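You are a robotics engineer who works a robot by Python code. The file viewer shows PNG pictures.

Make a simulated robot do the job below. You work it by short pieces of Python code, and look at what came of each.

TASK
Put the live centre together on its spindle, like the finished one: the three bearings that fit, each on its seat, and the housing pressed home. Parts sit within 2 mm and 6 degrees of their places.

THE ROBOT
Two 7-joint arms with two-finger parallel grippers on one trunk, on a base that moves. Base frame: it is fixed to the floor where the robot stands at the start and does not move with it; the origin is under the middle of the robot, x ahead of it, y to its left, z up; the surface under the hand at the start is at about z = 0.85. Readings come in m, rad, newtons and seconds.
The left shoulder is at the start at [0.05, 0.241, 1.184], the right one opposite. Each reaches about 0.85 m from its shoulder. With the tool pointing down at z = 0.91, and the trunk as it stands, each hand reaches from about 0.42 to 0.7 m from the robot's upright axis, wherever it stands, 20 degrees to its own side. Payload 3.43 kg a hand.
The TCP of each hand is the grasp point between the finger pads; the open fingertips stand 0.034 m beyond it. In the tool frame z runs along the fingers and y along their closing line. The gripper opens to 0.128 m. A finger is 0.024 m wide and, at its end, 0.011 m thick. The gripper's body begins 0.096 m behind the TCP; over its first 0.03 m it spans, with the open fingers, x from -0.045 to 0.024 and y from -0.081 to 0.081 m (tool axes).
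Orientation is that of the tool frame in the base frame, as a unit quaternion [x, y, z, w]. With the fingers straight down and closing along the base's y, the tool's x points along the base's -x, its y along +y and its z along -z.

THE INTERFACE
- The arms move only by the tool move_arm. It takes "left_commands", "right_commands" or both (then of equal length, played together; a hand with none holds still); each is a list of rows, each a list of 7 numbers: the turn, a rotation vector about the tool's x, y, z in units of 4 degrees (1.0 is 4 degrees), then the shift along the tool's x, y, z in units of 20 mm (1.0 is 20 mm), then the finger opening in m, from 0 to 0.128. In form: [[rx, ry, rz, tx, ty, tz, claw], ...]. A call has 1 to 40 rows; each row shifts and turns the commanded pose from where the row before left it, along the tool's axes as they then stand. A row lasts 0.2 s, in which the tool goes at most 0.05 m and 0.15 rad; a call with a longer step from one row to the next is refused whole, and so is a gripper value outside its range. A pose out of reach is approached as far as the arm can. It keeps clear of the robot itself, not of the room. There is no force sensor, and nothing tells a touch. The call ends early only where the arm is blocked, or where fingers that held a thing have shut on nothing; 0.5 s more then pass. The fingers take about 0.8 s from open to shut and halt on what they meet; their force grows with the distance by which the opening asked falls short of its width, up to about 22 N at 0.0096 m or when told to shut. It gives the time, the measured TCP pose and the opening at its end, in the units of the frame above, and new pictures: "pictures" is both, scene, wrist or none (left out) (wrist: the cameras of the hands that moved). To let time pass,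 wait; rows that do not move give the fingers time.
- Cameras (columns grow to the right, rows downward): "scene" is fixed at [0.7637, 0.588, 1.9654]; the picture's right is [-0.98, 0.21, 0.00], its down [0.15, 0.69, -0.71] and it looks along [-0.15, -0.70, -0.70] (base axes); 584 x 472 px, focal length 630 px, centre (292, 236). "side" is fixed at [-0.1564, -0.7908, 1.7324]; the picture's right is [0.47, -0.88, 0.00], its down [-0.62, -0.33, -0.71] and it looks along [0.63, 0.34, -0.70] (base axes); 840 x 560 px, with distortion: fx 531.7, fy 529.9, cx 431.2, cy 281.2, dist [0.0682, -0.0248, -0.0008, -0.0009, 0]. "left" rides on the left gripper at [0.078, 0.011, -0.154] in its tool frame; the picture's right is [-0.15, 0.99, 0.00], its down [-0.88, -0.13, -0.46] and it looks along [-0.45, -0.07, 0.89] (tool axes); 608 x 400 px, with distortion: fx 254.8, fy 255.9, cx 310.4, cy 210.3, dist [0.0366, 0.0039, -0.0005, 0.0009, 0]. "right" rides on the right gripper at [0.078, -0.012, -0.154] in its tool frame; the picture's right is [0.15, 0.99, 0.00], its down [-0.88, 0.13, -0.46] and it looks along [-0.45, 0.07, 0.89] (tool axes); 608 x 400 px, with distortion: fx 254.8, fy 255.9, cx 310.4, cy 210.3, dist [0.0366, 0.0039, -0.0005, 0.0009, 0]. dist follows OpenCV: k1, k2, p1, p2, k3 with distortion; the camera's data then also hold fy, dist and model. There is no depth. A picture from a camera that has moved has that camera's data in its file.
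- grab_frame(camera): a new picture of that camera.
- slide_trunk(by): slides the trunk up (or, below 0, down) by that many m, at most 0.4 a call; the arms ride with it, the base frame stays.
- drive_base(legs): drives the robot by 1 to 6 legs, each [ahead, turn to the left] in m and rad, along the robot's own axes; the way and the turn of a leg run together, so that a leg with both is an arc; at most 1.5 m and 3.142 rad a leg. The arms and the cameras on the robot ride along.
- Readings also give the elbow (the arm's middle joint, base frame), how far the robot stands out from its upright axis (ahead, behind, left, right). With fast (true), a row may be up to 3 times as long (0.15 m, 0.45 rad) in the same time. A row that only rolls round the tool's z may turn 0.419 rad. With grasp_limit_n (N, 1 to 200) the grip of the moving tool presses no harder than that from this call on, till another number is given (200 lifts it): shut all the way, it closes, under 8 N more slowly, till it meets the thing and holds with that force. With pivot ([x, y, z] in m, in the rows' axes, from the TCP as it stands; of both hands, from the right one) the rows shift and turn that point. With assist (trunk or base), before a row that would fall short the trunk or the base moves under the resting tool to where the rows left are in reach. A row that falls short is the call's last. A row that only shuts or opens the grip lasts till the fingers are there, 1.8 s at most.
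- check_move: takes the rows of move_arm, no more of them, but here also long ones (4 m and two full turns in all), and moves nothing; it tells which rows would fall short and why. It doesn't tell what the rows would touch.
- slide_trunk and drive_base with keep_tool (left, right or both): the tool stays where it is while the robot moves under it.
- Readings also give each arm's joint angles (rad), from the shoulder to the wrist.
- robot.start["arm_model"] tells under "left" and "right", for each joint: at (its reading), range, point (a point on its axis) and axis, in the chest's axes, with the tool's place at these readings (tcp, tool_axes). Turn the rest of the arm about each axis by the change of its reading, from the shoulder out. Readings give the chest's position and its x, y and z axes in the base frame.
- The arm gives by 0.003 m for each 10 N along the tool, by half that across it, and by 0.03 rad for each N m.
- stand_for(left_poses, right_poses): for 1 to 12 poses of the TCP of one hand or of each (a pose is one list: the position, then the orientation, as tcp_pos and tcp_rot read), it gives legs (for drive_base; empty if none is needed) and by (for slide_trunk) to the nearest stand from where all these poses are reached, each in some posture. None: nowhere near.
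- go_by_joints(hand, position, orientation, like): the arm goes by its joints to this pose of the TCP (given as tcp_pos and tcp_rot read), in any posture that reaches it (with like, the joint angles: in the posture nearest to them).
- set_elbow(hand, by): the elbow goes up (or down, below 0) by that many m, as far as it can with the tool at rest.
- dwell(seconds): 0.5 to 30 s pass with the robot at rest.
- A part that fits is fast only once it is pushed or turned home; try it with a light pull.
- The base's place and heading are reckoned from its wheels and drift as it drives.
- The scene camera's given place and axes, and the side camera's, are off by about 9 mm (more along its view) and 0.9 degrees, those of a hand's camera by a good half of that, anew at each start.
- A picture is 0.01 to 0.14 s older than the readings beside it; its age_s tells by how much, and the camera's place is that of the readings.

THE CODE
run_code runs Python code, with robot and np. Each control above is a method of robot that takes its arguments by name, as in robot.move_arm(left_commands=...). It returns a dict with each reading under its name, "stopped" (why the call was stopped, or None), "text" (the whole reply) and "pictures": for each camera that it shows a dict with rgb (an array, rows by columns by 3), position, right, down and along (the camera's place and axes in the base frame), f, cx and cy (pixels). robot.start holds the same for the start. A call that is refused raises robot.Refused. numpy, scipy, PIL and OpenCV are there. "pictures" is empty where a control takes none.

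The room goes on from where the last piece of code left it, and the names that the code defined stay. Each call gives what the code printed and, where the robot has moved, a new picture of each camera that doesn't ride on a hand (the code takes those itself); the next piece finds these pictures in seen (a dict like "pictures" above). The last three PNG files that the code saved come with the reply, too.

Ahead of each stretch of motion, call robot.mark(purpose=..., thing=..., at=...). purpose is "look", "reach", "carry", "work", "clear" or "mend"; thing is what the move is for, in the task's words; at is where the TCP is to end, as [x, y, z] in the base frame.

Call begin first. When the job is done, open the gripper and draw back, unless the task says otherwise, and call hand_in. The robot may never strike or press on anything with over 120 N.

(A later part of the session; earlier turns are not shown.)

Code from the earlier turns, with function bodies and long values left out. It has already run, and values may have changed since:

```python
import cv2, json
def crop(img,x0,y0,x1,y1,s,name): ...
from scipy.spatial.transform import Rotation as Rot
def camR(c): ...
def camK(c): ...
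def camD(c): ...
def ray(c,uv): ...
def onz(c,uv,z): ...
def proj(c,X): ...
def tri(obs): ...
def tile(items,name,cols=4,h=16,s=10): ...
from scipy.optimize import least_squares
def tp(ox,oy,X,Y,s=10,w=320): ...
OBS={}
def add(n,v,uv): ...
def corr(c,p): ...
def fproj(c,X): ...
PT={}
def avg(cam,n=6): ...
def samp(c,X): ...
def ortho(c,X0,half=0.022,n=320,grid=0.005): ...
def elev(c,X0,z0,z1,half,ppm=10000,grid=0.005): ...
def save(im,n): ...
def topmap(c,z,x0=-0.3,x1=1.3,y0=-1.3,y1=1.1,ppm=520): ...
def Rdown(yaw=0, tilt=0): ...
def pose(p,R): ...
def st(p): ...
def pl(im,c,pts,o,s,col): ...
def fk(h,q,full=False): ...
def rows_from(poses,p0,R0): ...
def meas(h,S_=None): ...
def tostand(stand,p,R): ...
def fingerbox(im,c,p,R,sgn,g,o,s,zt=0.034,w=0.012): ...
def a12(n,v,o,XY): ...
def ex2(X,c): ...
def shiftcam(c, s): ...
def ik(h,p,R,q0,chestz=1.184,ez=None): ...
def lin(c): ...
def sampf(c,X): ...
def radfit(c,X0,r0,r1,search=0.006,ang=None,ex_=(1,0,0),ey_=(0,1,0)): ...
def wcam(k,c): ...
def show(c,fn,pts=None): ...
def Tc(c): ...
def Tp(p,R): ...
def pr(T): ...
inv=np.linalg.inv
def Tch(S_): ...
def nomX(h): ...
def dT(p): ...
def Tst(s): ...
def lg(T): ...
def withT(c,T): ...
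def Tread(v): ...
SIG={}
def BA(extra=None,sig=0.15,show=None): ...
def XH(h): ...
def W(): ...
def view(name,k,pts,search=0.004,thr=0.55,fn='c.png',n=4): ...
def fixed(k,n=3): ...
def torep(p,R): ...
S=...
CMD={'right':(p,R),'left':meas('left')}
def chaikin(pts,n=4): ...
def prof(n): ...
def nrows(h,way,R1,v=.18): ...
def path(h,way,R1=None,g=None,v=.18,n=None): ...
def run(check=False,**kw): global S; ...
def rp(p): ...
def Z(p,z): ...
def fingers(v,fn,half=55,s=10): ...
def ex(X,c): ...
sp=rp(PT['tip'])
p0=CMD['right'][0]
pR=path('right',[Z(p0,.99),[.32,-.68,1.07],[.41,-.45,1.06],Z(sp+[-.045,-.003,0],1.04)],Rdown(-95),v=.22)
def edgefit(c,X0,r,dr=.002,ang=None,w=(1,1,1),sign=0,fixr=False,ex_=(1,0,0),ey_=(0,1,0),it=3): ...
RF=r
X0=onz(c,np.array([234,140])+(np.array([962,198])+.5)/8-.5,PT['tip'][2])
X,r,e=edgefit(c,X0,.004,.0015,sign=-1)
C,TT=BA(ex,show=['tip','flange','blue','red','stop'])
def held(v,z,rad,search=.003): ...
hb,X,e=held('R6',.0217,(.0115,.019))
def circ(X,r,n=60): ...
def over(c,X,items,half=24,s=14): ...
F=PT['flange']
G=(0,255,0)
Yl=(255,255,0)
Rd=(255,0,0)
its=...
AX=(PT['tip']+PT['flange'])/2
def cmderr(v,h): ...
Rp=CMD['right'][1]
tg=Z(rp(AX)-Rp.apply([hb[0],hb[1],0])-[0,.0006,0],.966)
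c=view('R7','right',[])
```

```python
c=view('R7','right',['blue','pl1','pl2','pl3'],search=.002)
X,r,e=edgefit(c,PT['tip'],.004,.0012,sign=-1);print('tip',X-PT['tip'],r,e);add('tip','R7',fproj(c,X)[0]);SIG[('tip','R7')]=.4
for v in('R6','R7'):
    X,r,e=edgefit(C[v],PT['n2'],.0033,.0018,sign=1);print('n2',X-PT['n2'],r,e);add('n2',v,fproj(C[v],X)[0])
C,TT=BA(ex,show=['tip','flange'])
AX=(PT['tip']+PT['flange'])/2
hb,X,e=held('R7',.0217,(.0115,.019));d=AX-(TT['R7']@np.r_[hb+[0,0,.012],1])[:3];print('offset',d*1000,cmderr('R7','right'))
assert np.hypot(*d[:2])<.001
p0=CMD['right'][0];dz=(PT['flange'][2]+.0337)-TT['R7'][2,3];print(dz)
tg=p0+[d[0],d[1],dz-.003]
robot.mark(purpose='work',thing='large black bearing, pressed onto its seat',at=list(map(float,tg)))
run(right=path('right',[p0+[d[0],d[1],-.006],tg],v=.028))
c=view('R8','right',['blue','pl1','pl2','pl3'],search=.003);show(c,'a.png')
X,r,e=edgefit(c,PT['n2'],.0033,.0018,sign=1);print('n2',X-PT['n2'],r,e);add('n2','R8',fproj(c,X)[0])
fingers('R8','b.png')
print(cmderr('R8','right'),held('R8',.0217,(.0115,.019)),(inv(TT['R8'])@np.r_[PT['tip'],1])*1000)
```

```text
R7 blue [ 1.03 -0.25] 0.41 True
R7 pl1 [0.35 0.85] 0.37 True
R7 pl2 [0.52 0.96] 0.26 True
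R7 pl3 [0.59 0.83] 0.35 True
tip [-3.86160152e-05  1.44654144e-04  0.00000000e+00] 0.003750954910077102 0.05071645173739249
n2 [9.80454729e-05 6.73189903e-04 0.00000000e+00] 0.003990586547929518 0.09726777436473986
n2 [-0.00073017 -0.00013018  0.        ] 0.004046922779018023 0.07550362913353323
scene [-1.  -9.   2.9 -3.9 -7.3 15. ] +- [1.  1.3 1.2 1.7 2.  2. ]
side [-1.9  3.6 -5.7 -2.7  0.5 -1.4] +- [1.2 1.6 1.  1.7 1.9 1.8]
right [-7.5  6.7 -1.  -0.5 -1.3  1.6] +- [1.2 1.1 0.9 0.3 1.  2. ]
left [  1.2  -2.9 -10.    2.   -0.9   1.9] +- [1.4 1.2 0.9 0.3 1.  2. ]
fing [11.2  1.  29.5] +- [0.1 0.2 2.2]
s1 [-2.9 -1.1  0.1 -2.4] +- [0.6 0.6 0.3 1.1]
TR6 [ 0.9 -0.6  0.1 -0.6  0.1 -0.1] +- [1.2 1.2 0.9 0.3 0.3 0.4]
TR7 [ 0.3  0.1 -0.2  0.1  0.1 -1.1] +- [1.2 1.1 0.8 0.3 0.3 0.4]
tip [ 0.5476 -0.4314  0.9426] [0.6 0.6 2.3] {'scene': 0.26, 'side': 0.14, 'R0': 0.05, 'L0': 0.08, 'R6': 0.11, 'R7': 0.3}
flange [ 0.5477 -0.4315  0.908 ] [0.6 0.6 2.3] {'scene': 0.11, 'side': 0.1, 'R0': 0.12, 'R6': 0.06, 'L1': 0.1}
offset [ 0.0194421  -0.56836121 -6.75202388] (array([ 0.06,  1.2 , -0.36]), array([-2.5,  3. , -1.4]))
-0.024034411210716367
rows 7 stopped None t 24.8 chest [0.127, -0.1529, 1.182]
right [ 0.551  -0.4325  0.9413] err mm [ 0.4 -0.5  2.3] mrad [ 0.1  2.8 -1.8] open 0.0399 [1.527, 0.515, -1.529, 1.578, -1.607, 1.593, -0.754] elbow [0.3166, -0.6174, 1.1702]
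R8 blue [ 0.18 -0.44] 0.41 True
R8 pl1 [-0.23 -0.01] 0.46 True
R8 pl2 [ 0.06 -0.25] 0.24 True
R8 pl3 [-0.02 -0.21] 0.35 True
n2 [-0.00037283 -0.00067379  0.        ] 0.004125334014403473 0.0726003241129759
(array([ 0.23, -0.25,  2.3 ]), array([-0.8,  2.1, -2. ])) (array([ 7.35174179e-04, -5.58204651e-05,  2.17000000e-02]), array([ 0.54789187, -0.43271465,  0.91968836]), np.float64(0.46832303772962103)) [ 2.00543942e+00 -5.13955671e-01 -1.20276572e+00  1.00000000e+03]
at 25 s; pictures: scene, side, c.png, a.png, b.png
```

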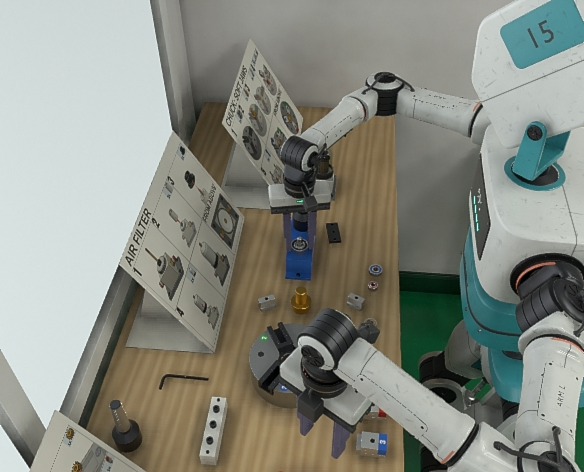

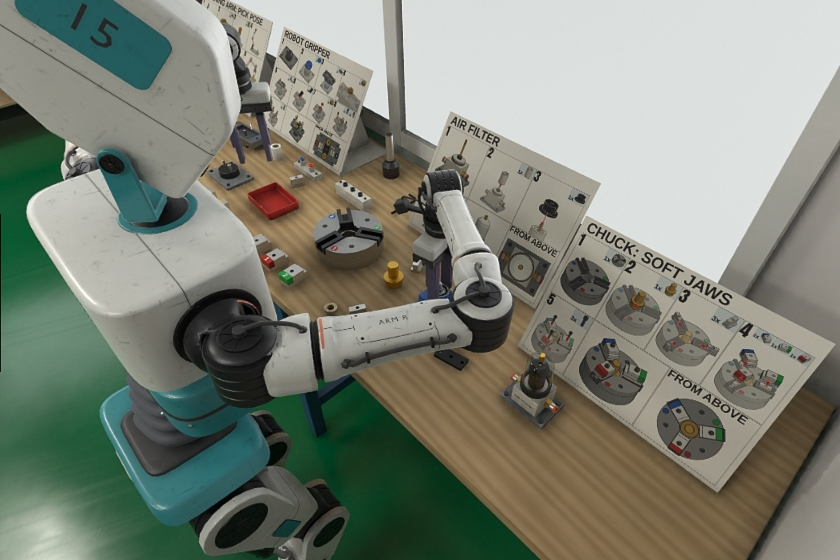

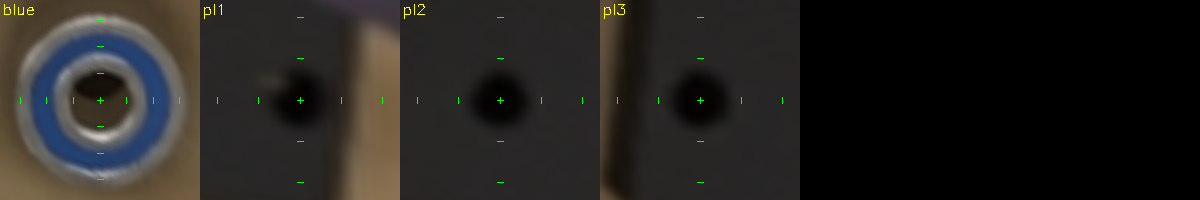

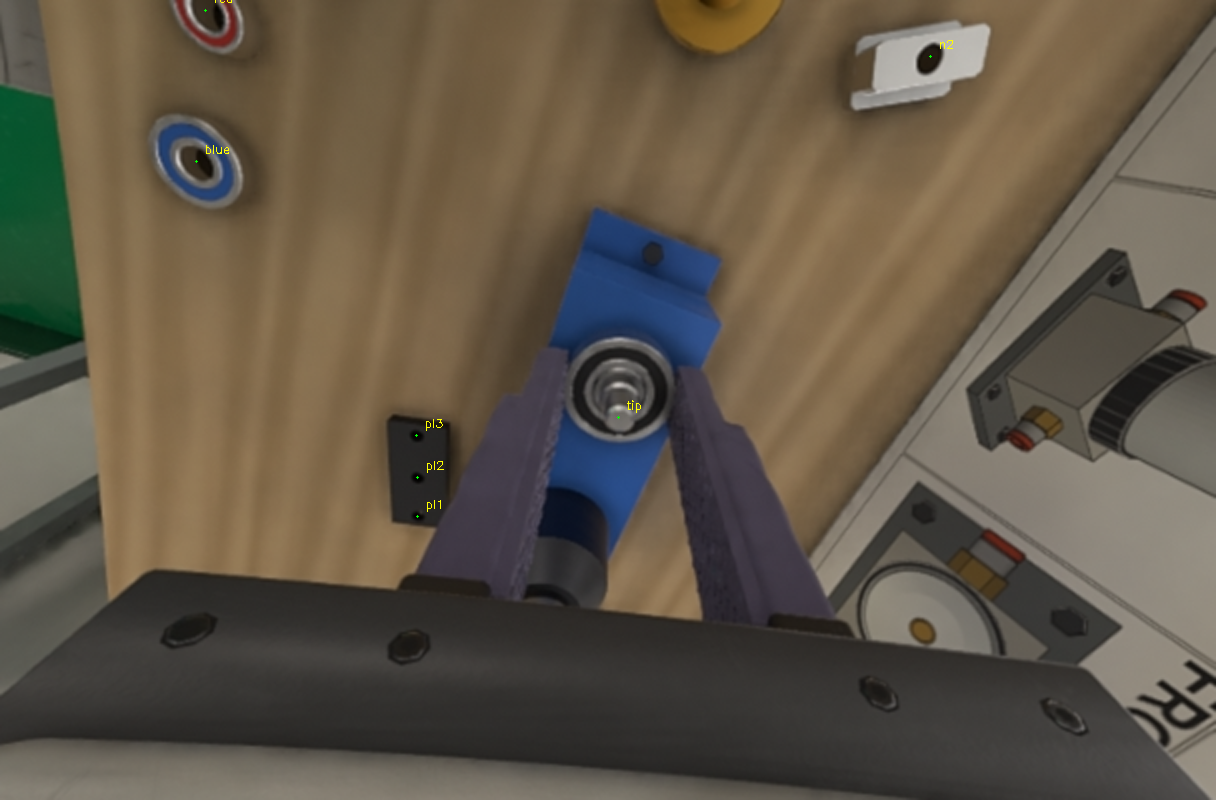

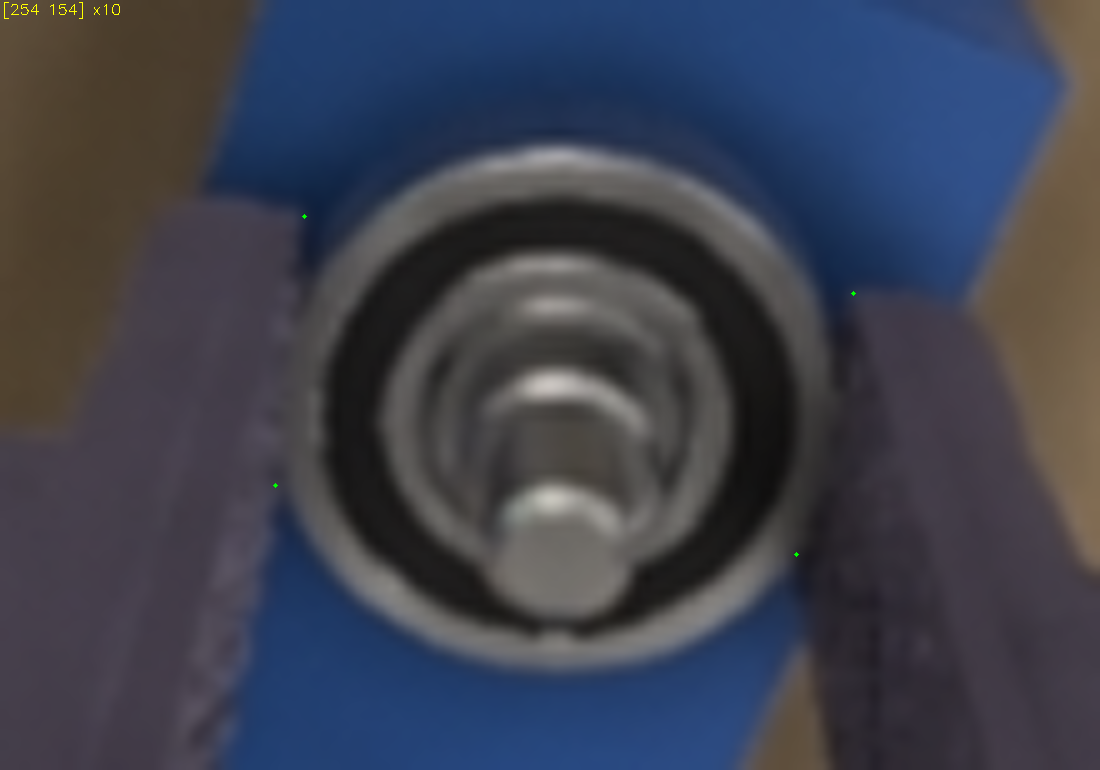

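```python
add('tip','R8',np.array([254,154])+(np.array([558,566])+.5)/10-.5);SIG[('tip','R8')]=.5
C,TT=BA(ex,show=['tip','flange','tan'])
hb,X,e=held('R8',.0217,(.0115,.019));print('bearing top',X,'flange+12',PT['flange']+[0,0,.012])
assert abs(X[2]-PT['flange'][2]-.012)<.0012
tn=rp(PT['tan']);p0=CMD['right'][0];R0=CMD['right'][1]
robot.mark(purpose='clear',thing='large black bearing',at=list(map(float,Z(p0,.96))))
run(right=[(p0+[0,0,.002],R0,.05)]*2+[(p0+[0,0,.005],R0,.05)])
c=view('R9','right',[]);fingers('R9','b.png')
pR=path('right',[Z(p0,1.015),[.46,-.34,1.01],Z(tn,.98),Z(tn,.912)],Rdown(-95),v=.18)
pR=[(p,R,.05 if i<5 else .044) for i,(p,R,g) in enumerate(pR)]
run(check=True,right=pR);print(np.round([p for p,_,_ in pR],3))
```

```text
scene [-1.1 -9.   2.8 -3.9 -7.3 15. ] +- [1.  1.2 1.2 1.7 2.  2. ]
side [-1.8  3.4 -5.7 -2.5  0.6 -1.3] +- [1.2 1.6 1.  1.7 1.9 1.7]
right [-7.6  6.7 -1.1 -0.5 -1.4  1.5] +- [1.2 1.1 0.9 0.3 1.  2. ]
left [  1.3  -2.9 -10.    2.   -0.9   1.9] +- [1.4 1.2 0.9 0.3 1.  2. ]
fing [11.2  1.  29.5] +- [0.1 0.2 2.2]
s1 [-2.8 -1.   0.2 -2.4] +- [0.6 0.6 0.3 1.1]
TR7 [ 0.3  0.1 -0.   0.   0.1 -1. ] +- [1.1 1.1 0.7 0.3 0.3 0.3]
TR8 [-0.1 -0.1 -0.4  0.5  0.1 -0.3] +- [1.1 1.1 0.7 0.3 0.3 0.3]
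tan [ 0.4358 -0.2212  0.8624] [0.6 0.5 2.2] {'scene': 0.15, 'side': 0.08, 'R0': 0.09, 'L0': 0.17, 'R1': 0.06, 'L1': 0.12}
tip [ 0.5476 -0.4314  0.9426] [0.6 0.6 2.2] {'scene': 0.25, 'side': 0.17, 'R0': 0.04, 'L0': 0.06, 'R6': 0.14, 'R7': 0.18, 'R8': 1.27}
flange [ 0.5477 -0.4315  0.908 ] [0.6 0.6 2.3] {'scene': 0.11, 'side': 0.11, 'R0': 0.13, 'R6': 0.07, 'L1': 0.1}
bearing top [ 0.54804937 -0.4321409   0.92001517] flange+12 [ 0.54766082 -0.43148753  0.92000589]
rows 3 stopped None t 25.9 chest [0.1277, -0.1532, 1.1818]
right [ 0.5498 -0.4319  0.9431] err mm [-0.8  0.1 -0.9] mrad [ 0.1  2.8 -1.8] open 0.0503 [1.531, 0.518, -1.527, 1.587, -1.606, 1.595, -0.749] elbow [0.3165, -0.6166, 1.1721]
14 every row is in reach
[[ 0.551 -0.432  0.95 ]
 [ 0.551 -0.432  0.966]
 [ 0.549 -0.43   0.988]
 [ 0.535 -0.416  1.008]
 [ 0.51  -0.391  1.013]
 [ 0.487 -0.365  1.011]
 [ 0.469 -0.337  1.007]
 [ 0.455 -0.305  1.001]
 [ 0.448 -0.272  0.993]
 [ 0.442 -0.241  0.979]
 [ 0.439 -0.223  0.956]
 [ 0.438 -0.22   0.934]
 [ 0.438 -0.22   0.918]
 [ 0.438 -0.22   0.912]]
at 26 s; pictures: scene, side, b.png
```

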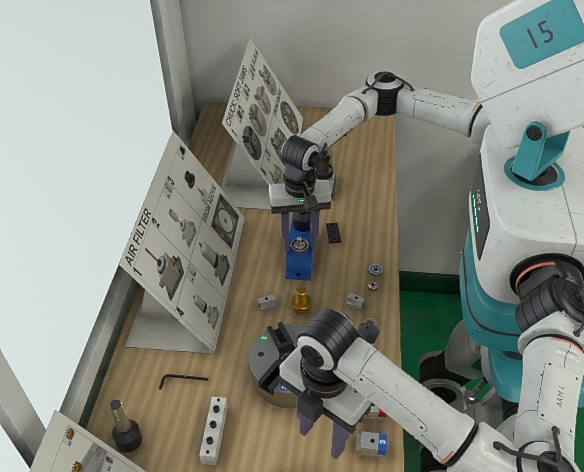

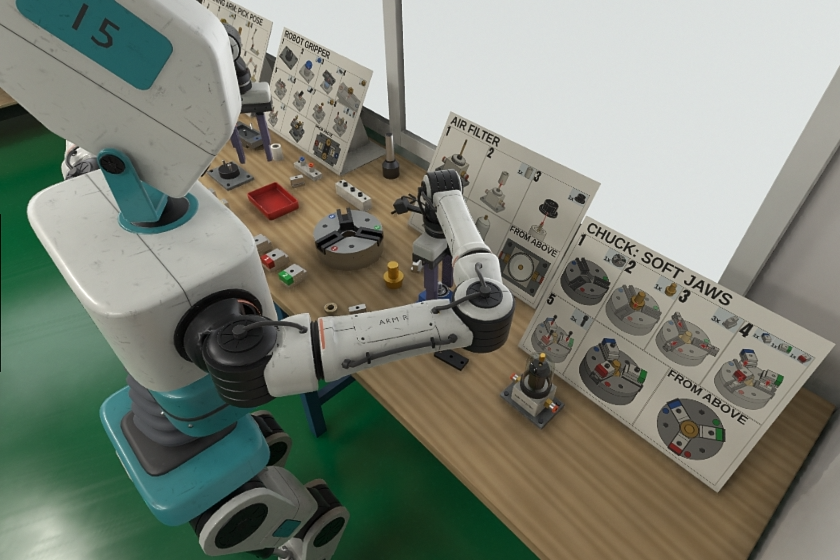

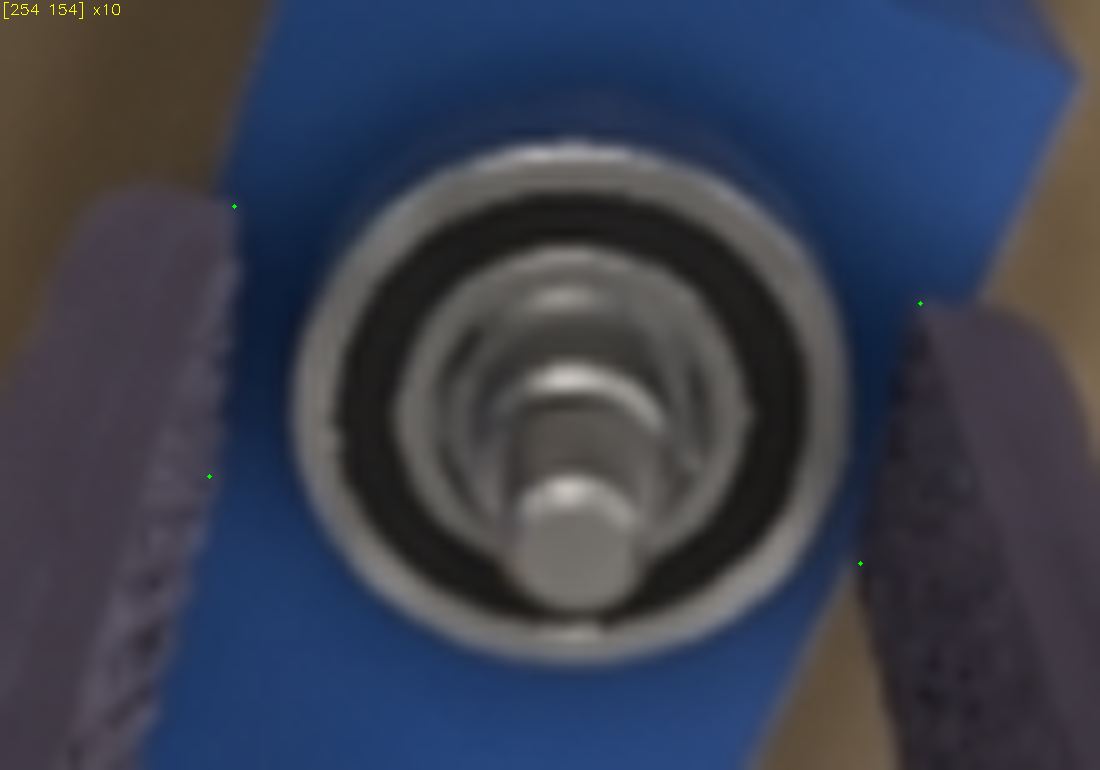

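```python
robot.mark(purpose='reach',thing='tan thrust bearing',at=list(map(float,Z(tn,.885))))
run(right=pR)
c=view('R10','right',['tan','blue','red'],search=.004);show(c,'a.png')
fingers('R10','b.png')
print(cmderr('R10','right'),(inv(TT['R10'])@np.r_[PT['tan'],1])*1000)
```

```text
rows 14 stopped None t 29.2 chest [0.1261, -0.154, 1.1846]
right [ 0.4402 -0.2217  0.9121] err mm [ 2.1 -1.2  0.1] mrad [-1.4  1.5 -1.8] open 0.0439 [1.506, 0.122, -1.635, 1.895, -1.655, 1.524, -0.038] elbow [0.3812, -0.5149, 1.161]
R10 tan [0.28 0.22] 0.38 True
R10 blue [56.54 -1.09] 0.82 False
R10 red [ 0.2  -0.97] 0.5 True
(array([ 1.1 , -0.95, -0.68]), array([-1.6,  1.1, -1.9])) [ 9.32511536e-01 -1.13789933e+00  4.90256333e+01  1.00000000e+03]
at 29 s; pictures: scene, side, c.png, a.png, b.png
```

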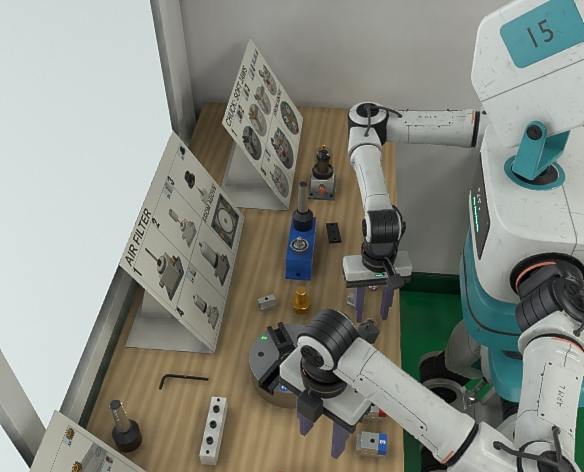

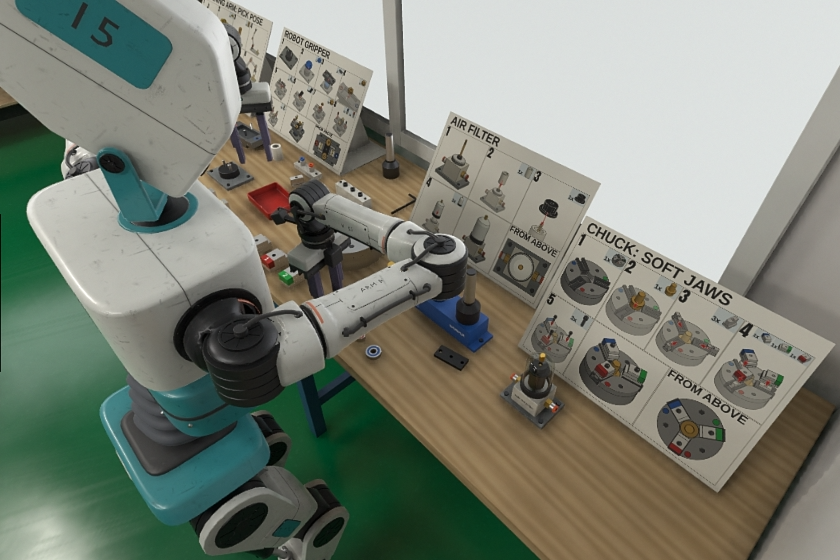

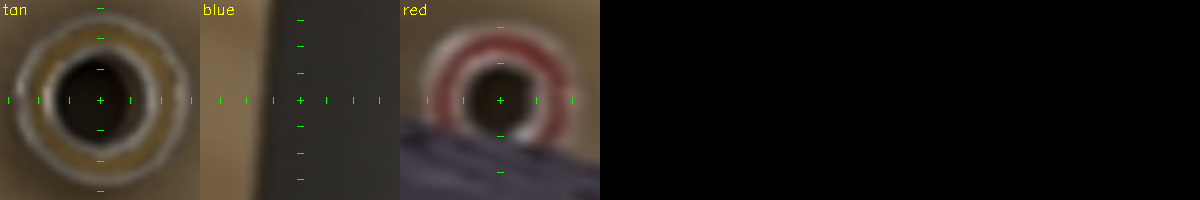

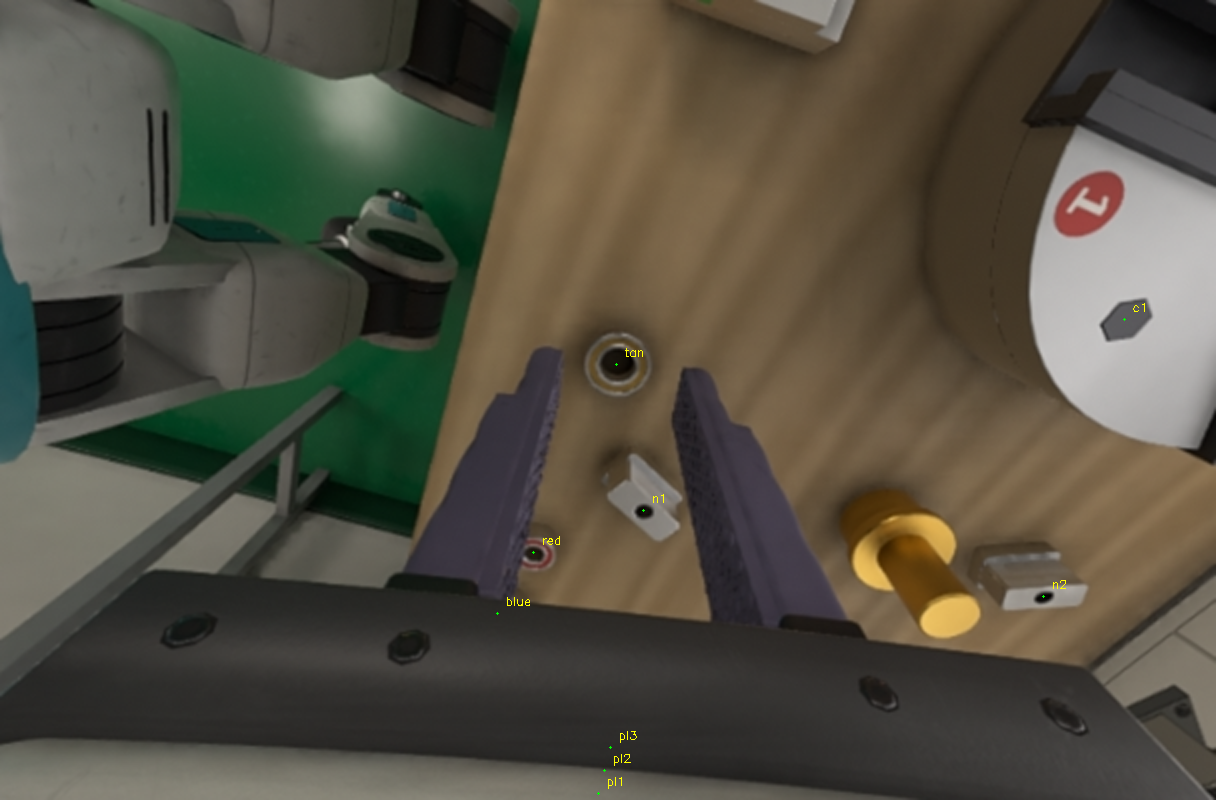

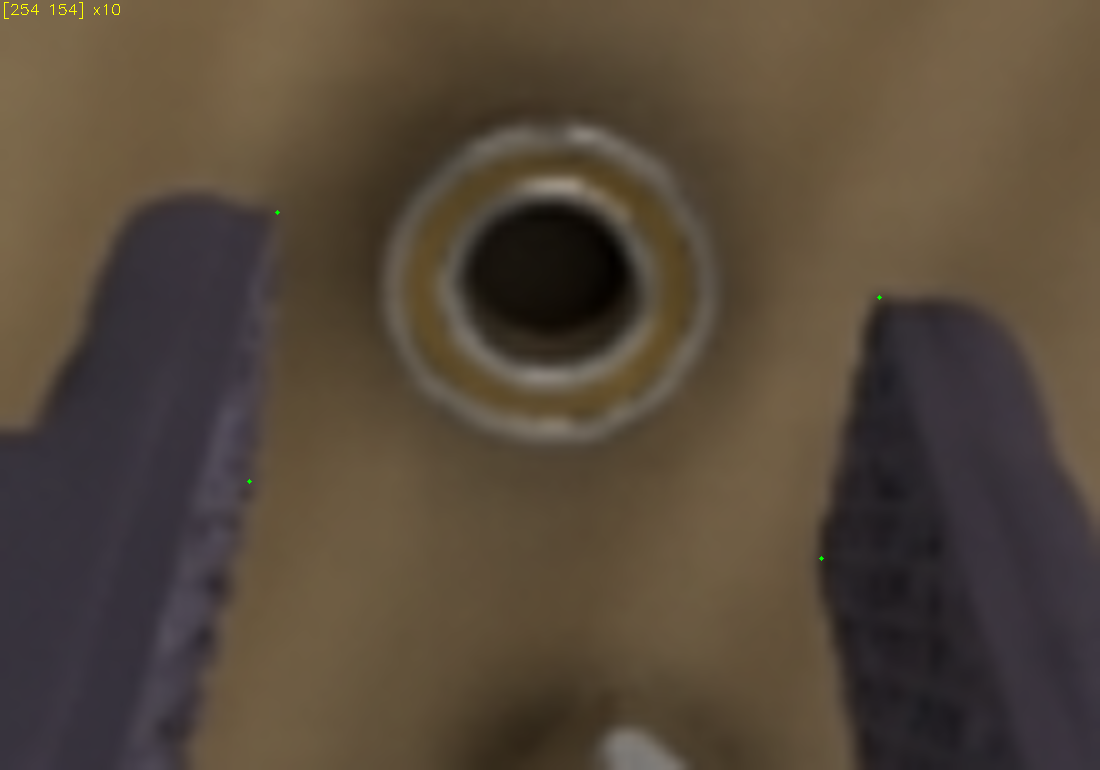

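```python
OBS['red'].pop('R10')
c=view('R10','right',['n1','n2','c1'],search=.002)
C,TT=BA(ex,show=['tan','tip'])
d=PT['tan']-(TT['R10']@[0,0,.0234,1])[:3];print(d*1000)
p0=CMD['right'][0];R0=CMD['right'][1];tg=p0+d
pR=path('right',[p0+[d[0],d[1],-.01],tg],v=.05)+[(tg,R0,0.0)]
run(right=pR)
c=view('R11','right',['n1','c1'],search=.002);show(c,'a.png')
fingers('R11','b.png')
C,TT=BA(ex,show=['tan'])
zt=(inv(TT['R11'])@np.r_[PT['tan'],1])[2]
print(cmderr('R11','right'),zt,held('R11',zt,(.008,.0135)))
for v,XX in(('R10',PT['tan']),('R11',held('R11',zt,(.008,.0135))[1])):
    print(v,edgefit(C[v],XX,.0075,.0012,sign=1))
```

```text
R10 n1 [ 0.35 -0.53] 0.24 True
R10 n2 [ 0.19 -0.39] 0.23 True
R10 c1 [ 0.43 -0.07] 0.16 True
scene [-1.  -9.1  2.8 -3.7 -7.2 15. ] +- [0.9 1.2 1.2 1.6 2.  2. ]
side [-1.7  3.4 -5.7 -2.4  0.6 -1.3] +- [1.2 1.5 1.  1.7 1.9 1.7]
right [-7.7  7.  -1.1 -0.6 -1.4  1.4] +- [1.1 1.  0.8 0.3 1.  2. ]
left [  1.2  -2.9 -10.    2.   -0.9   1.8] +- [1.3 1.1 0.9 0.3 1.  2. ]
fing [11.2  1.  29.5] +- [0.1 0.2 2.2]
s1 [-2.9 -1.   0.1 -2.2] +- [0.6 0.6 0.3 1. ]
TR9 [ 0.  0. -0. -0.  0. -0.] +- [1.3 1.3 1.3 0.6 0.5 0.5]
TR10 [-0.5  0.2 -0.5 -0.  -0.2  0.1] +- [1.1 1.2 1.  0.3 0.3 0.3]
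tan [ 0.4359 -0.2211  0.8623] [0.5 0.5 2.2] {'scene': 0.26, 'side': 0.09, 'R0': 0.07, 'L0': 0.08, 'R1': 0.05, 'L1': 0.15, 'R10': 0.1}
tip [ 0.5476 -0.4314  0.9427] [0.6 0.6 2.2] {'scene': 0.26, 'side': 0.16, 'R0': 0.04, 'L0': 0.06, 'R6': 0.15, 'R7': 0.15, 'R8': 1.25}
[ -0.78239511   1.12283363 -25.60742714]
rows 5 stopped None t 31.2 chest [0.1261, -0.154, 1.1846]
right [ 0.4391 -0.2202  0.8864] err mm [ 1.7 -0.9  0. ] mrad [-1.4  1.5 -1.8] open 0.0266 [1.466, 0.113, -1.681, 1.883, -1.709, 1.489, -0.035] elbow [0.3808, -0.5105, 1.1504]
R11 n1 [0.62 0.09] 0.23 True
R11 c1 [ 0.57 -0.05] 0.44 True
scene [-1.  -9.1  3.  -3.7 -7.3 15. ] +- [0.9 1.2 1.2 1.6 2.  1.9]
side [-1.7  3.5 -5.7 -2.5  0.7 -1.3] +- [1.1 1.5 1.  1.7 1.9 1.7]
right [-7.8  7.  -0.9 -0.6 -1.4  1.4] +- [1.  1.  0.8 0.3 1.  2. ]
left [ 1.1 -3.  -9.9  2.  -0.9  1.8] +- [1.3 1.1 0.9 0.3 1.  2. ]
fing [11.2  1.  29.5] +- [0.1 0.2 2.2]
s1 [-2.9 -1.   0.1 -2.1] +- [0.6 0.6 0.3 1. ]
TR10 [-0.5  0.3 -0.5 -0.  -0.1  0.2] +- [1.1 1.2 0.9 0.3 0.3 0.3]
TR11 [ 0.1 -0.1 -0.1 -0.  -0.5 -0. ] +- [1.2 1.2 1.1 0.3 0.3 0.3]
tan [ 0.4359 -0.2211  0.8623] [0.5 0.5 2.2] {'scene': 0.26, 'side': 0.09, 'R0': 0.07, 'L0': 0.08, 'R1': 0.05, 'L1': 0.15, 'R10': 0.1}
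tip [ 0.5476 -0.4314  0.9427] [0.6 0.5 2.2] {'scene': 0.26, 'side': 0.16, 'R0': 0.05, 'L0': 0.06, 'R6': 0.15, 'R7': 0.15, 'R8': 1.24}
(array([ 0.14,  0.  , -0.4 ]), array([-1.5,  1.5, -1.2])) 0.02382982219801233 (array([-1.00754641e-03,  7.68354535e-06,  2.38298222e-02]), array([ 0.43491937, -0.22116828,  0.86230554]), np.float64(0.940289463803916))
R10 (array([ 0.43592719, -0.22129498,  0.86230396]), np.float64(0.007506480249009471), 0.07545654275427016)
R11 (array([ 0.43485417, -0.22111577,  0.86230554]), np.float64(0.007668289604597935), 0.19976981823203063)
at 31 s; pictures: scene, side, c.png, a.png, b.png
```

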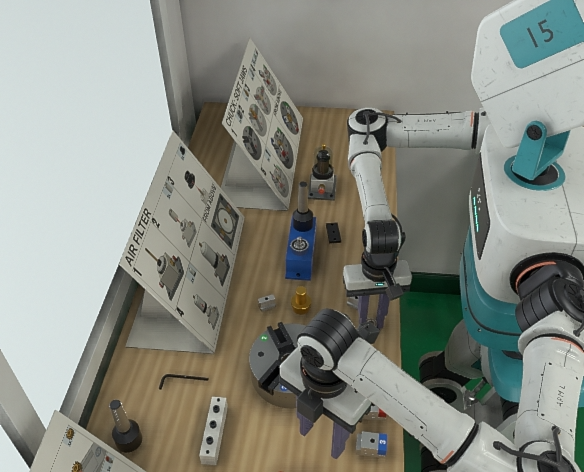

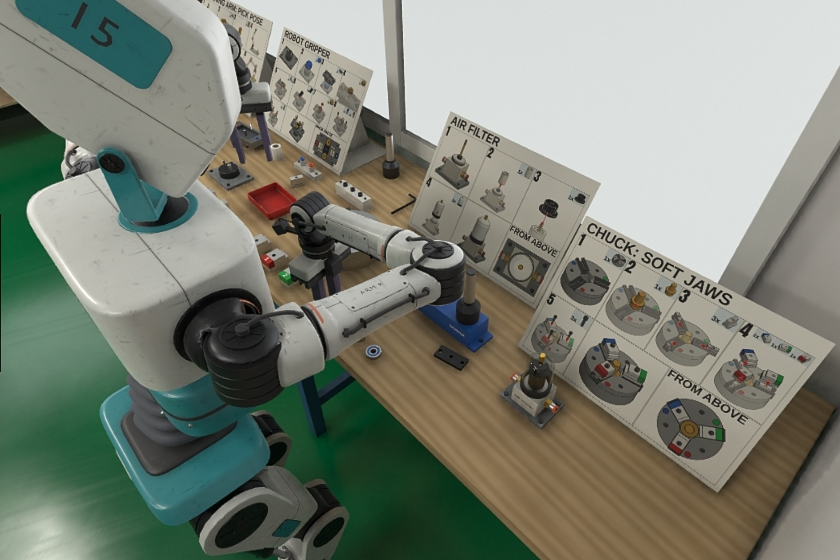

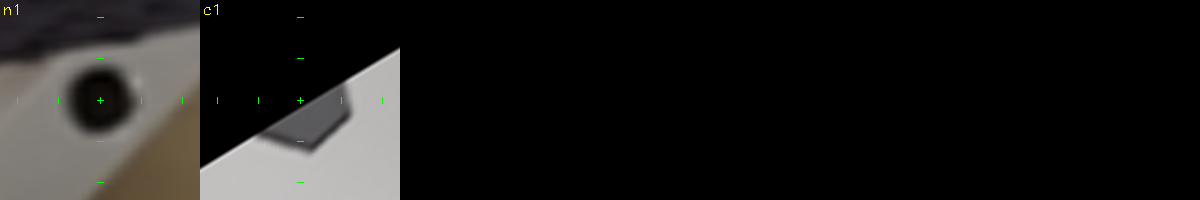

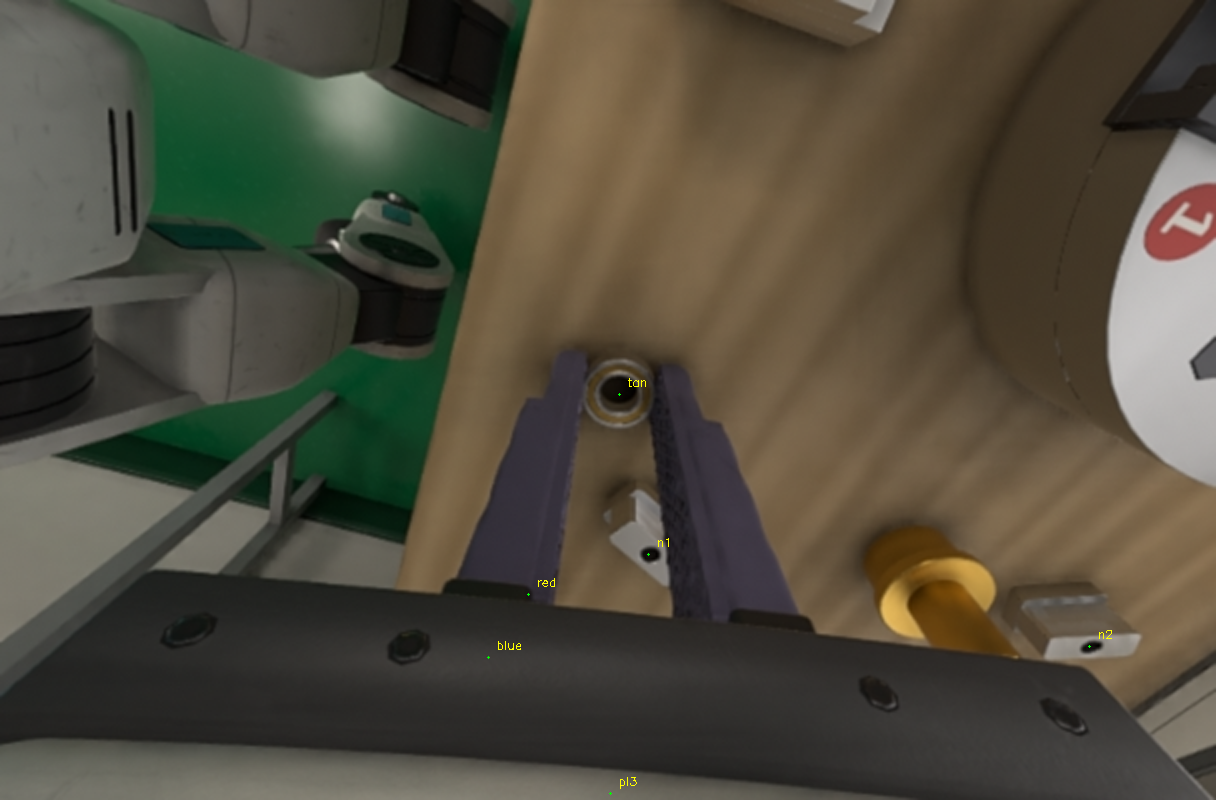

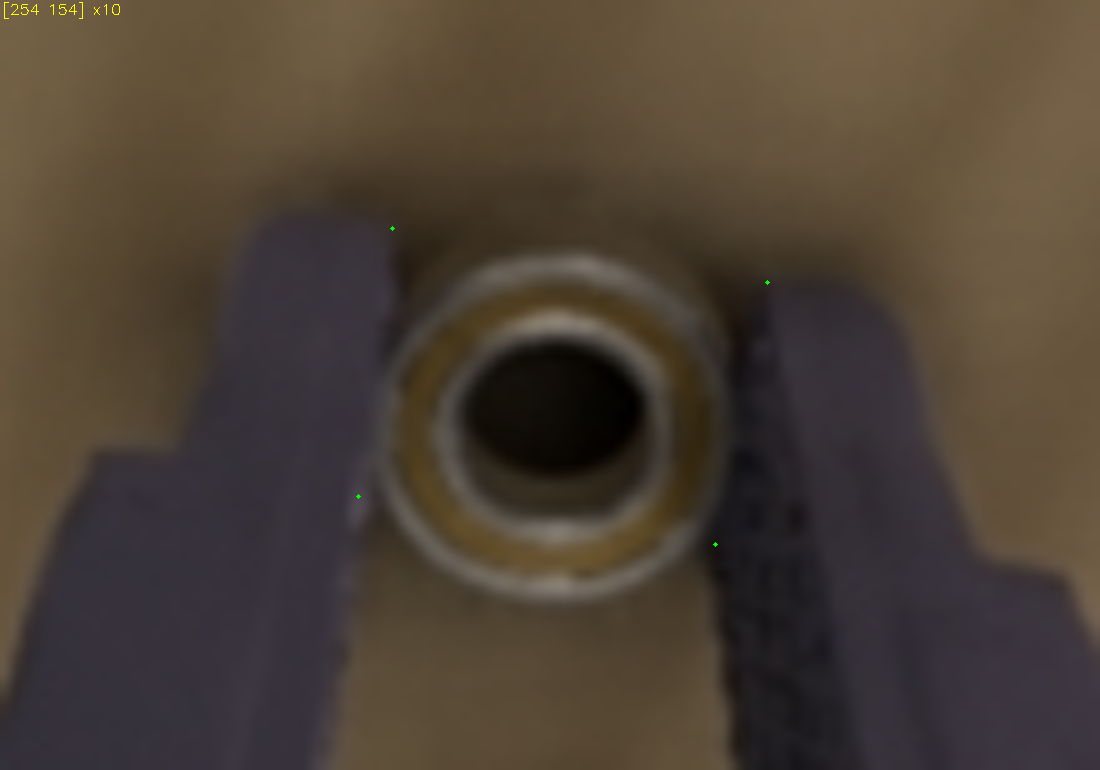

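```python
OBS['c1'].pop('R11')
AX=(PT['tip']+PT['flange'])/2
ht=np.array([-.001,0,.0238]);p0,R0=CMD['right']
tg=Z(rp(AX)-R0.apply([ht[0],ht[1],0])-[0,.0009,0],.9678)
robot.mark(purpose='carry',thing='tan thrust bearing',at=list(map(float,Z(tg,.953))))
pR=path('right',[Z(p0,.98),[.49,-.33,1.02],Z(tg,1.02),Z(tg,.99)],v=.18)
pR+= [(Z(tg,z),R0,0.) for z in(.984,.978,.9725,.969,tg[2])]
print(np.round([p for p,_,_ in pR],3))
run(right=pR)
def spview(v,pts=('blue','pl1','pl2','pl3')):
    global C,TT
    c=view(v,'right',list(pts),search=.002);show(c,'a.png')
    X,r,e=edgefit(c,PT['n2'],.004,.002,sign=1);print('n2',X-PT['n2'],r,e);add('n2',v,fproj(c,X)[0])
    C,TT=BA(ex,show=['flange']);fingers(v,'b.png');print(cmderr(v,'right'),TT[v][:3,3])
spview('R12')
h,X,e=held('R12',.0238,(.008,.0135));print(h*1000,(X-AX)*1000,e)
```

```text
[[ 0.437 -0.219  0.892]
 [ 0.437 -0.219  0.907]
 [ 0.438 -0.22   0.929]
 [ 0.44  -0.224  0.958]
 [ 0.449 -0.243  0.983]
 [ 0.461 -0.27   0.998]
 [ 0.475 -0.299  1.008]
 [ 0.491 -0.328  1.015]
 [ 0.507 -0.357  1.019]
 [ 0.524 -0.386  1.02 ]
 [ 0.539 -0.41   1.018]
 [ 0.549 -0.428  1.01 ]
 [ 0.551 -0.43   0.996]
 [ 0.551 -0.43   0.99 ]
 [ 0.551 -0.43   0.984]
 [ 0.551 -0.43   0.978]
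 [ 0.551 -0.43   0.972]
 [ 0.551 -0.43   0.969]
 [ 0.551 -0.43   0.968]]
rows 19 stopped None t 35.5 chest [0.1261, -0.154, 1.1846]
right [ 0.5504 -0.428   0.9679] err mm [-0.2  2.3  0.1] mrad [-1.4  1.5 -1.8] open 0.0266 [1.562, 0.51, -1.499, 1.581, -1.578, 1.639, -0.744] elbow [0.3153, -0.6133, 1.1831]
R12 blue [-0.08  0.21] 0.39 True
R12 pl1 [-0.19  0.38] 0.36 True
R12 pl2 [-0.26  0.37] 0.24 True
R12 pl3 [-0.49 -0.13] 0.57 False
n2 [-0.00030871  0.00038704  0.        ] 0.004051910792521647 0.07473370789643707
scene [-1.  -9.1  2.9 -3.8 -7.2 15. ] +- [0.9 1.2 1.2 1.6 2.  1.9]
side [-1.7  3.4 -5.7 -2.5  0.7 -1.3] +- [1.1 1.5 1.  1.7 1.9 1.7]
right [-7.7  7.  -0.9 -0.6 -1.4  1.5] +- [1.  1.  0.8 0.3 1.  2. ]
left [ 1.2 -3.  -9.9  2.  -0.9  1.8] +- [1.3 1.1 0.9 0.3 1.  2. ]
fing [11.2  1.  29.5] +- [0.1 0.2 2.2]
s1 [-2.9 -1.1  0.1 -2.2] +- [0.6 0.6 0.3 1. ]
TR11 [ 0.   0.   0.2 -0.1 -0.5  0. ] +- [1.3 1.3 1.3 0.4 0.3 0.5]
TR12 [ 0.3  0.1  0.3 -0.3  0.2 -0.1] +- [1.2 1.1 0.7 0.3 0.3 0.3]
tip [ 0.5476 -0.4314  0.9427] [0.6 0.5 2.2] {'scene': 0.26, 'side': 0.16, 'R0': 0.05, 'L0': 0.06, 'R6': 0.15, 'R7': 0.14, 'R8': 1.24}
flange [ 0.5477 -0.4315  0.9081] [0.6 0.6 2.3] {'scene': 0.11, 'side': 0.1, 'R0': 0.12, 'R6': 0.06, 'L1': 0.1}
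(array([ 0.1 ,  1.69, -0.63]), array([-1.3,  0.7, -1.3])) [ 0.54784424 -0.4297275   0.96730037]
[-0.9820292 -0.1652838 23.8      ] [-0.06524742  0.74835694 18.09808967] 0.8892196859150616
at 35 s; pictures: scene, side, c.png, a.png, b.png
```

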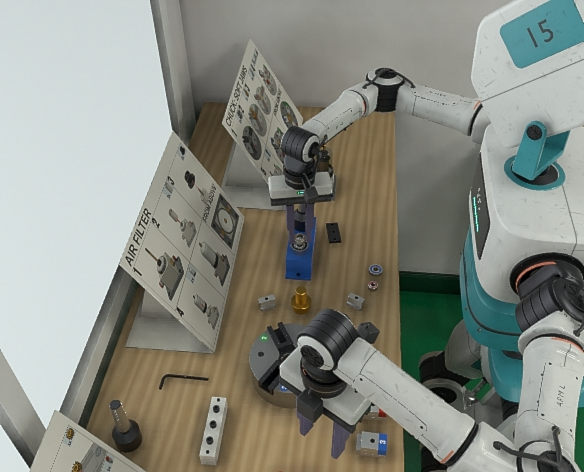

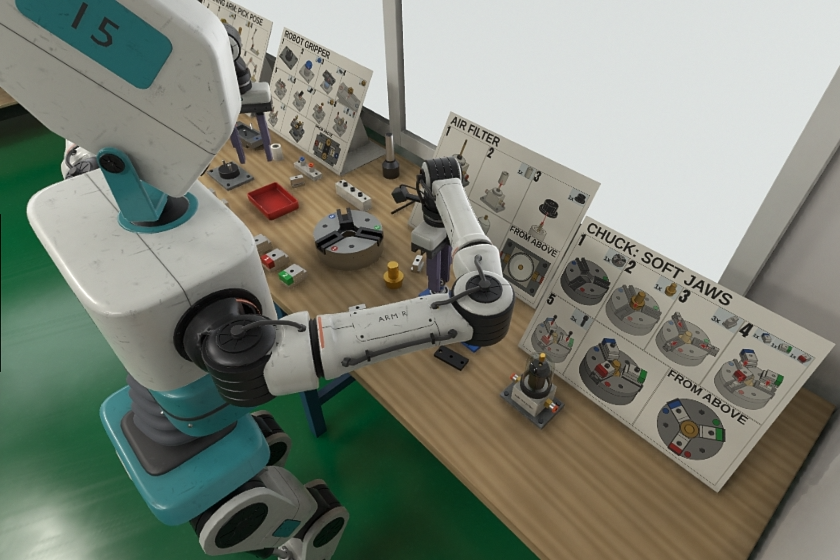

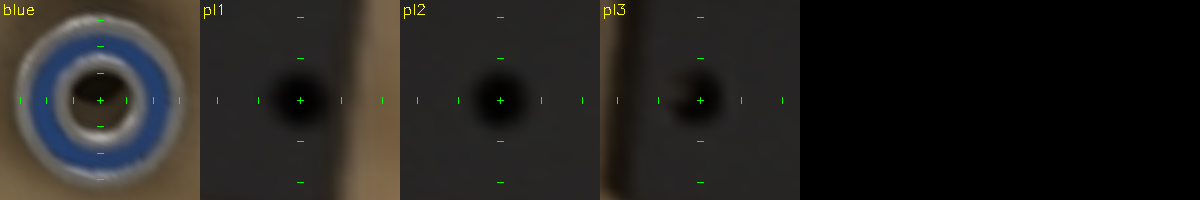

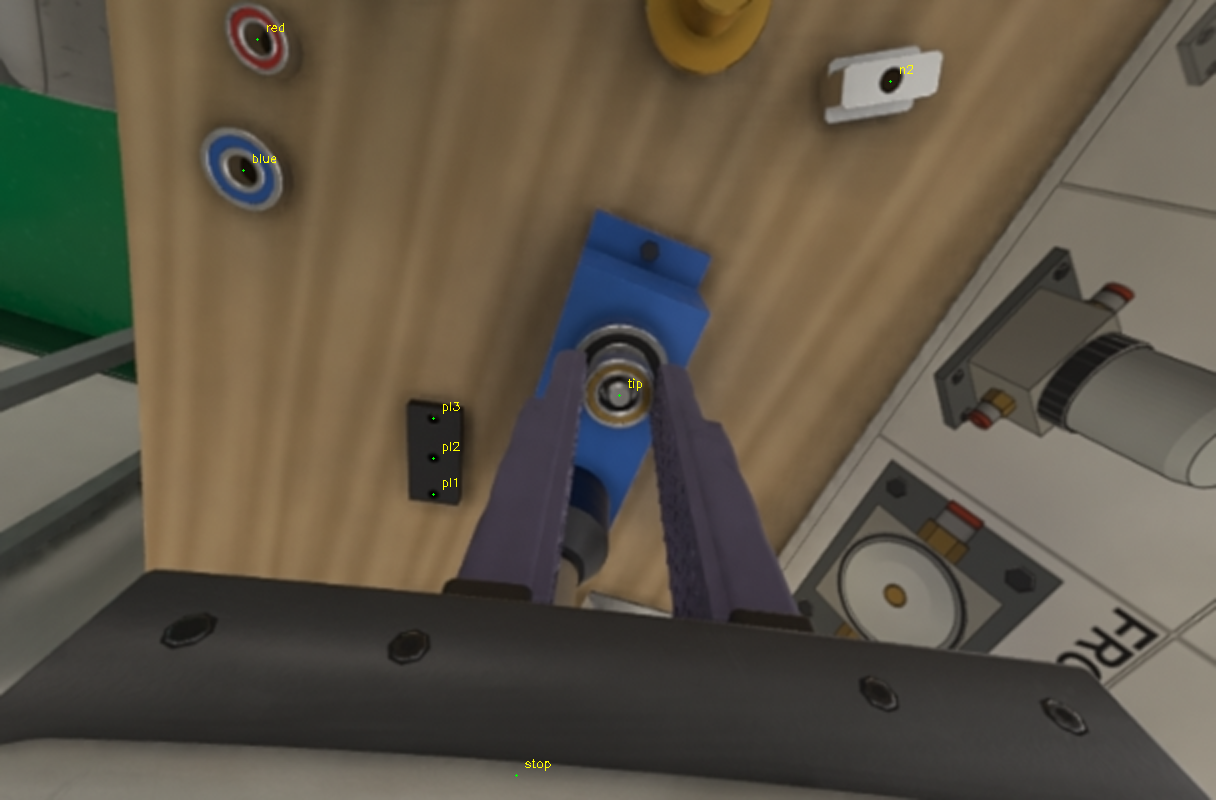

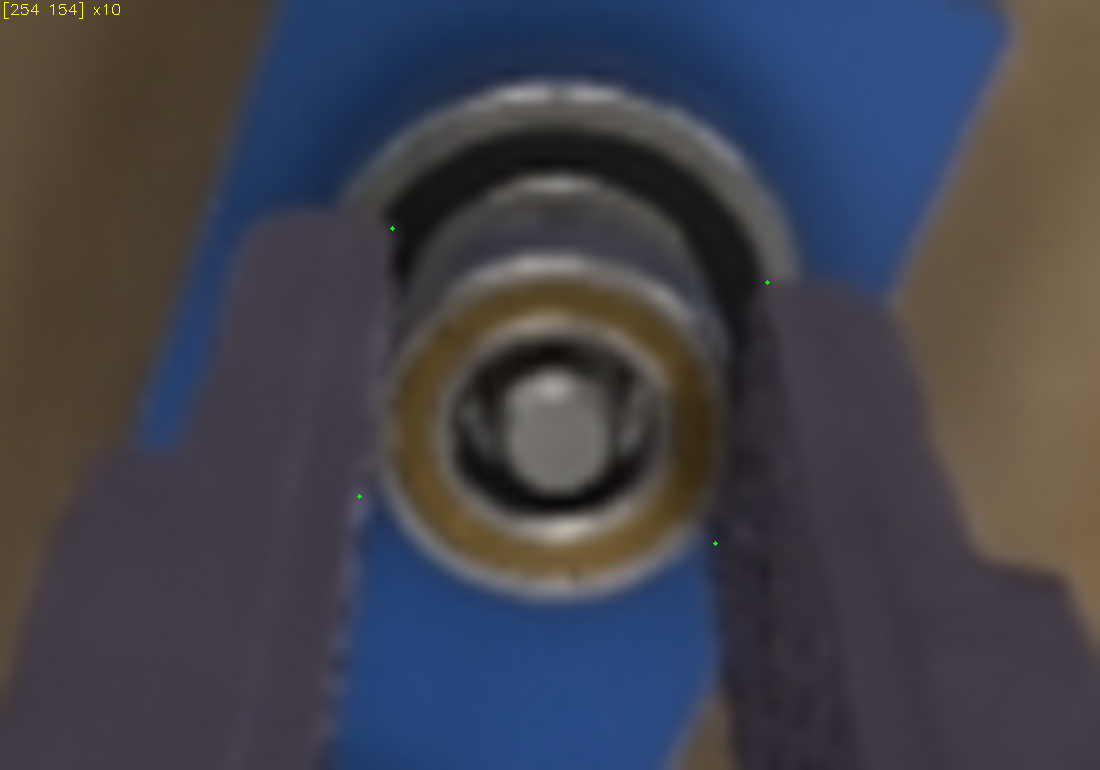

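```python
p0,R0=CMD['right'];dz=(PT['flange'][2]+.012+.0328)-TT['R12'][2,3];print(dz)
tg=p0+[0,-.0005,dz-.0028]
robot.mark(purpose='work',thing='tan thrust bearing, pressed onto its seat',at=list(map(float,tg)))
run(right=path('right',[p0+[0,-.0005,-.003],tg],v=.025))
spview('R13')
h,X,e=held('R13',.0238,(.008,.0135));print(h*1000,(X-PT['flange'])*1000,e)
```

```text
-0.014418715941252325
rows 5 stopped None t 36.7 chest [0.1252, -0.1523, 1.1848]
right [ 0.5503 -0.4302  0.9537] err mm [-0.3  0.6  3.1] mrad [ 1.5  1.4 -1.8] open 0.0266 [1.538, 0.513, -1.511, 1.581, -1.6, 1.614, -0.749] elbow [0.312, -0.6182, 1.1781]
R13 blue [-0.73 -0.96] 0.42 True
R13 pl1 [-0.49 -1.56] 0.36 True
R13 pl2 [-0.6  -1.78] 0.25 True
R13 pl3 [-0.49 -1.44] 0.34 True
n2 [ 0.00040205 -0.0007999   0.        ] 0.004071103556684026 0.05006366863031726
scene [-0.9 -9.   3.  -3.8 -7.1 15.1] +- [0.9 1.2 1.2 1.6 2.  1.9]
side [-1.7  3.5 -5.7 -2.6  0.7 -1.2] +- [1.1 1.5 1.  1.7 1.9 1.7]
right [-7.7  7.  -0.8 -0.6 -1.4  1.5] +- [1.  1.  0.8 0.3 1.  2. ]
left [ 1.2 -3.1 -9.9  2.  -0.9  1.8] +- [1.3 1.1 0.9 0.3 1.  2. ]
fing [11.2  1.  29.5] +- [0.1 0.2 2.2]
s1 [-2.9 -1.   0.1 -2.2] +- [0.6 0.6 0.3 1. ]
TR12 [ 0.4  0.   0.4 -0.3  0.2 -0.2] +- [1.2 1.1 0.7 0.2 0.3 0.3]
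TR13 [-0.2  0.3 -0.1  0.8 -0.   0.8] +- [1.1 1.1 0.6 0.2 0.2 0.3]
tip [ 0.5476 -0.4314  0.9428] [0.6 0.5 2.2] {'scene': 0.27, 'side': 0.16, 'R0': 0.04, 'L0': 0.05, 'R6': 0.15, 'R7': 0.15, 'R8': 1.25}
flange [ 0.5476 -0.4315  0.9082] [0.6 0.6 2.3] {'scene': 0.11, 'side': 0.1, 'R0': 0.12, 'R6': 0.06, 'L1': 0.1}
(array([-0.32,  0.73,  1.97]), array([ 0.5,  0.1, -0.6])) [ 0.54739773 -0.43113485  0.95267036]
[-0.96654758 -0.21611375 23.8       ] [-0.52027115 -0.54348942 20.68757075] 0.9264415538713714
at 37 s; pictures: scene, side, c.png, a.png, b.png
```

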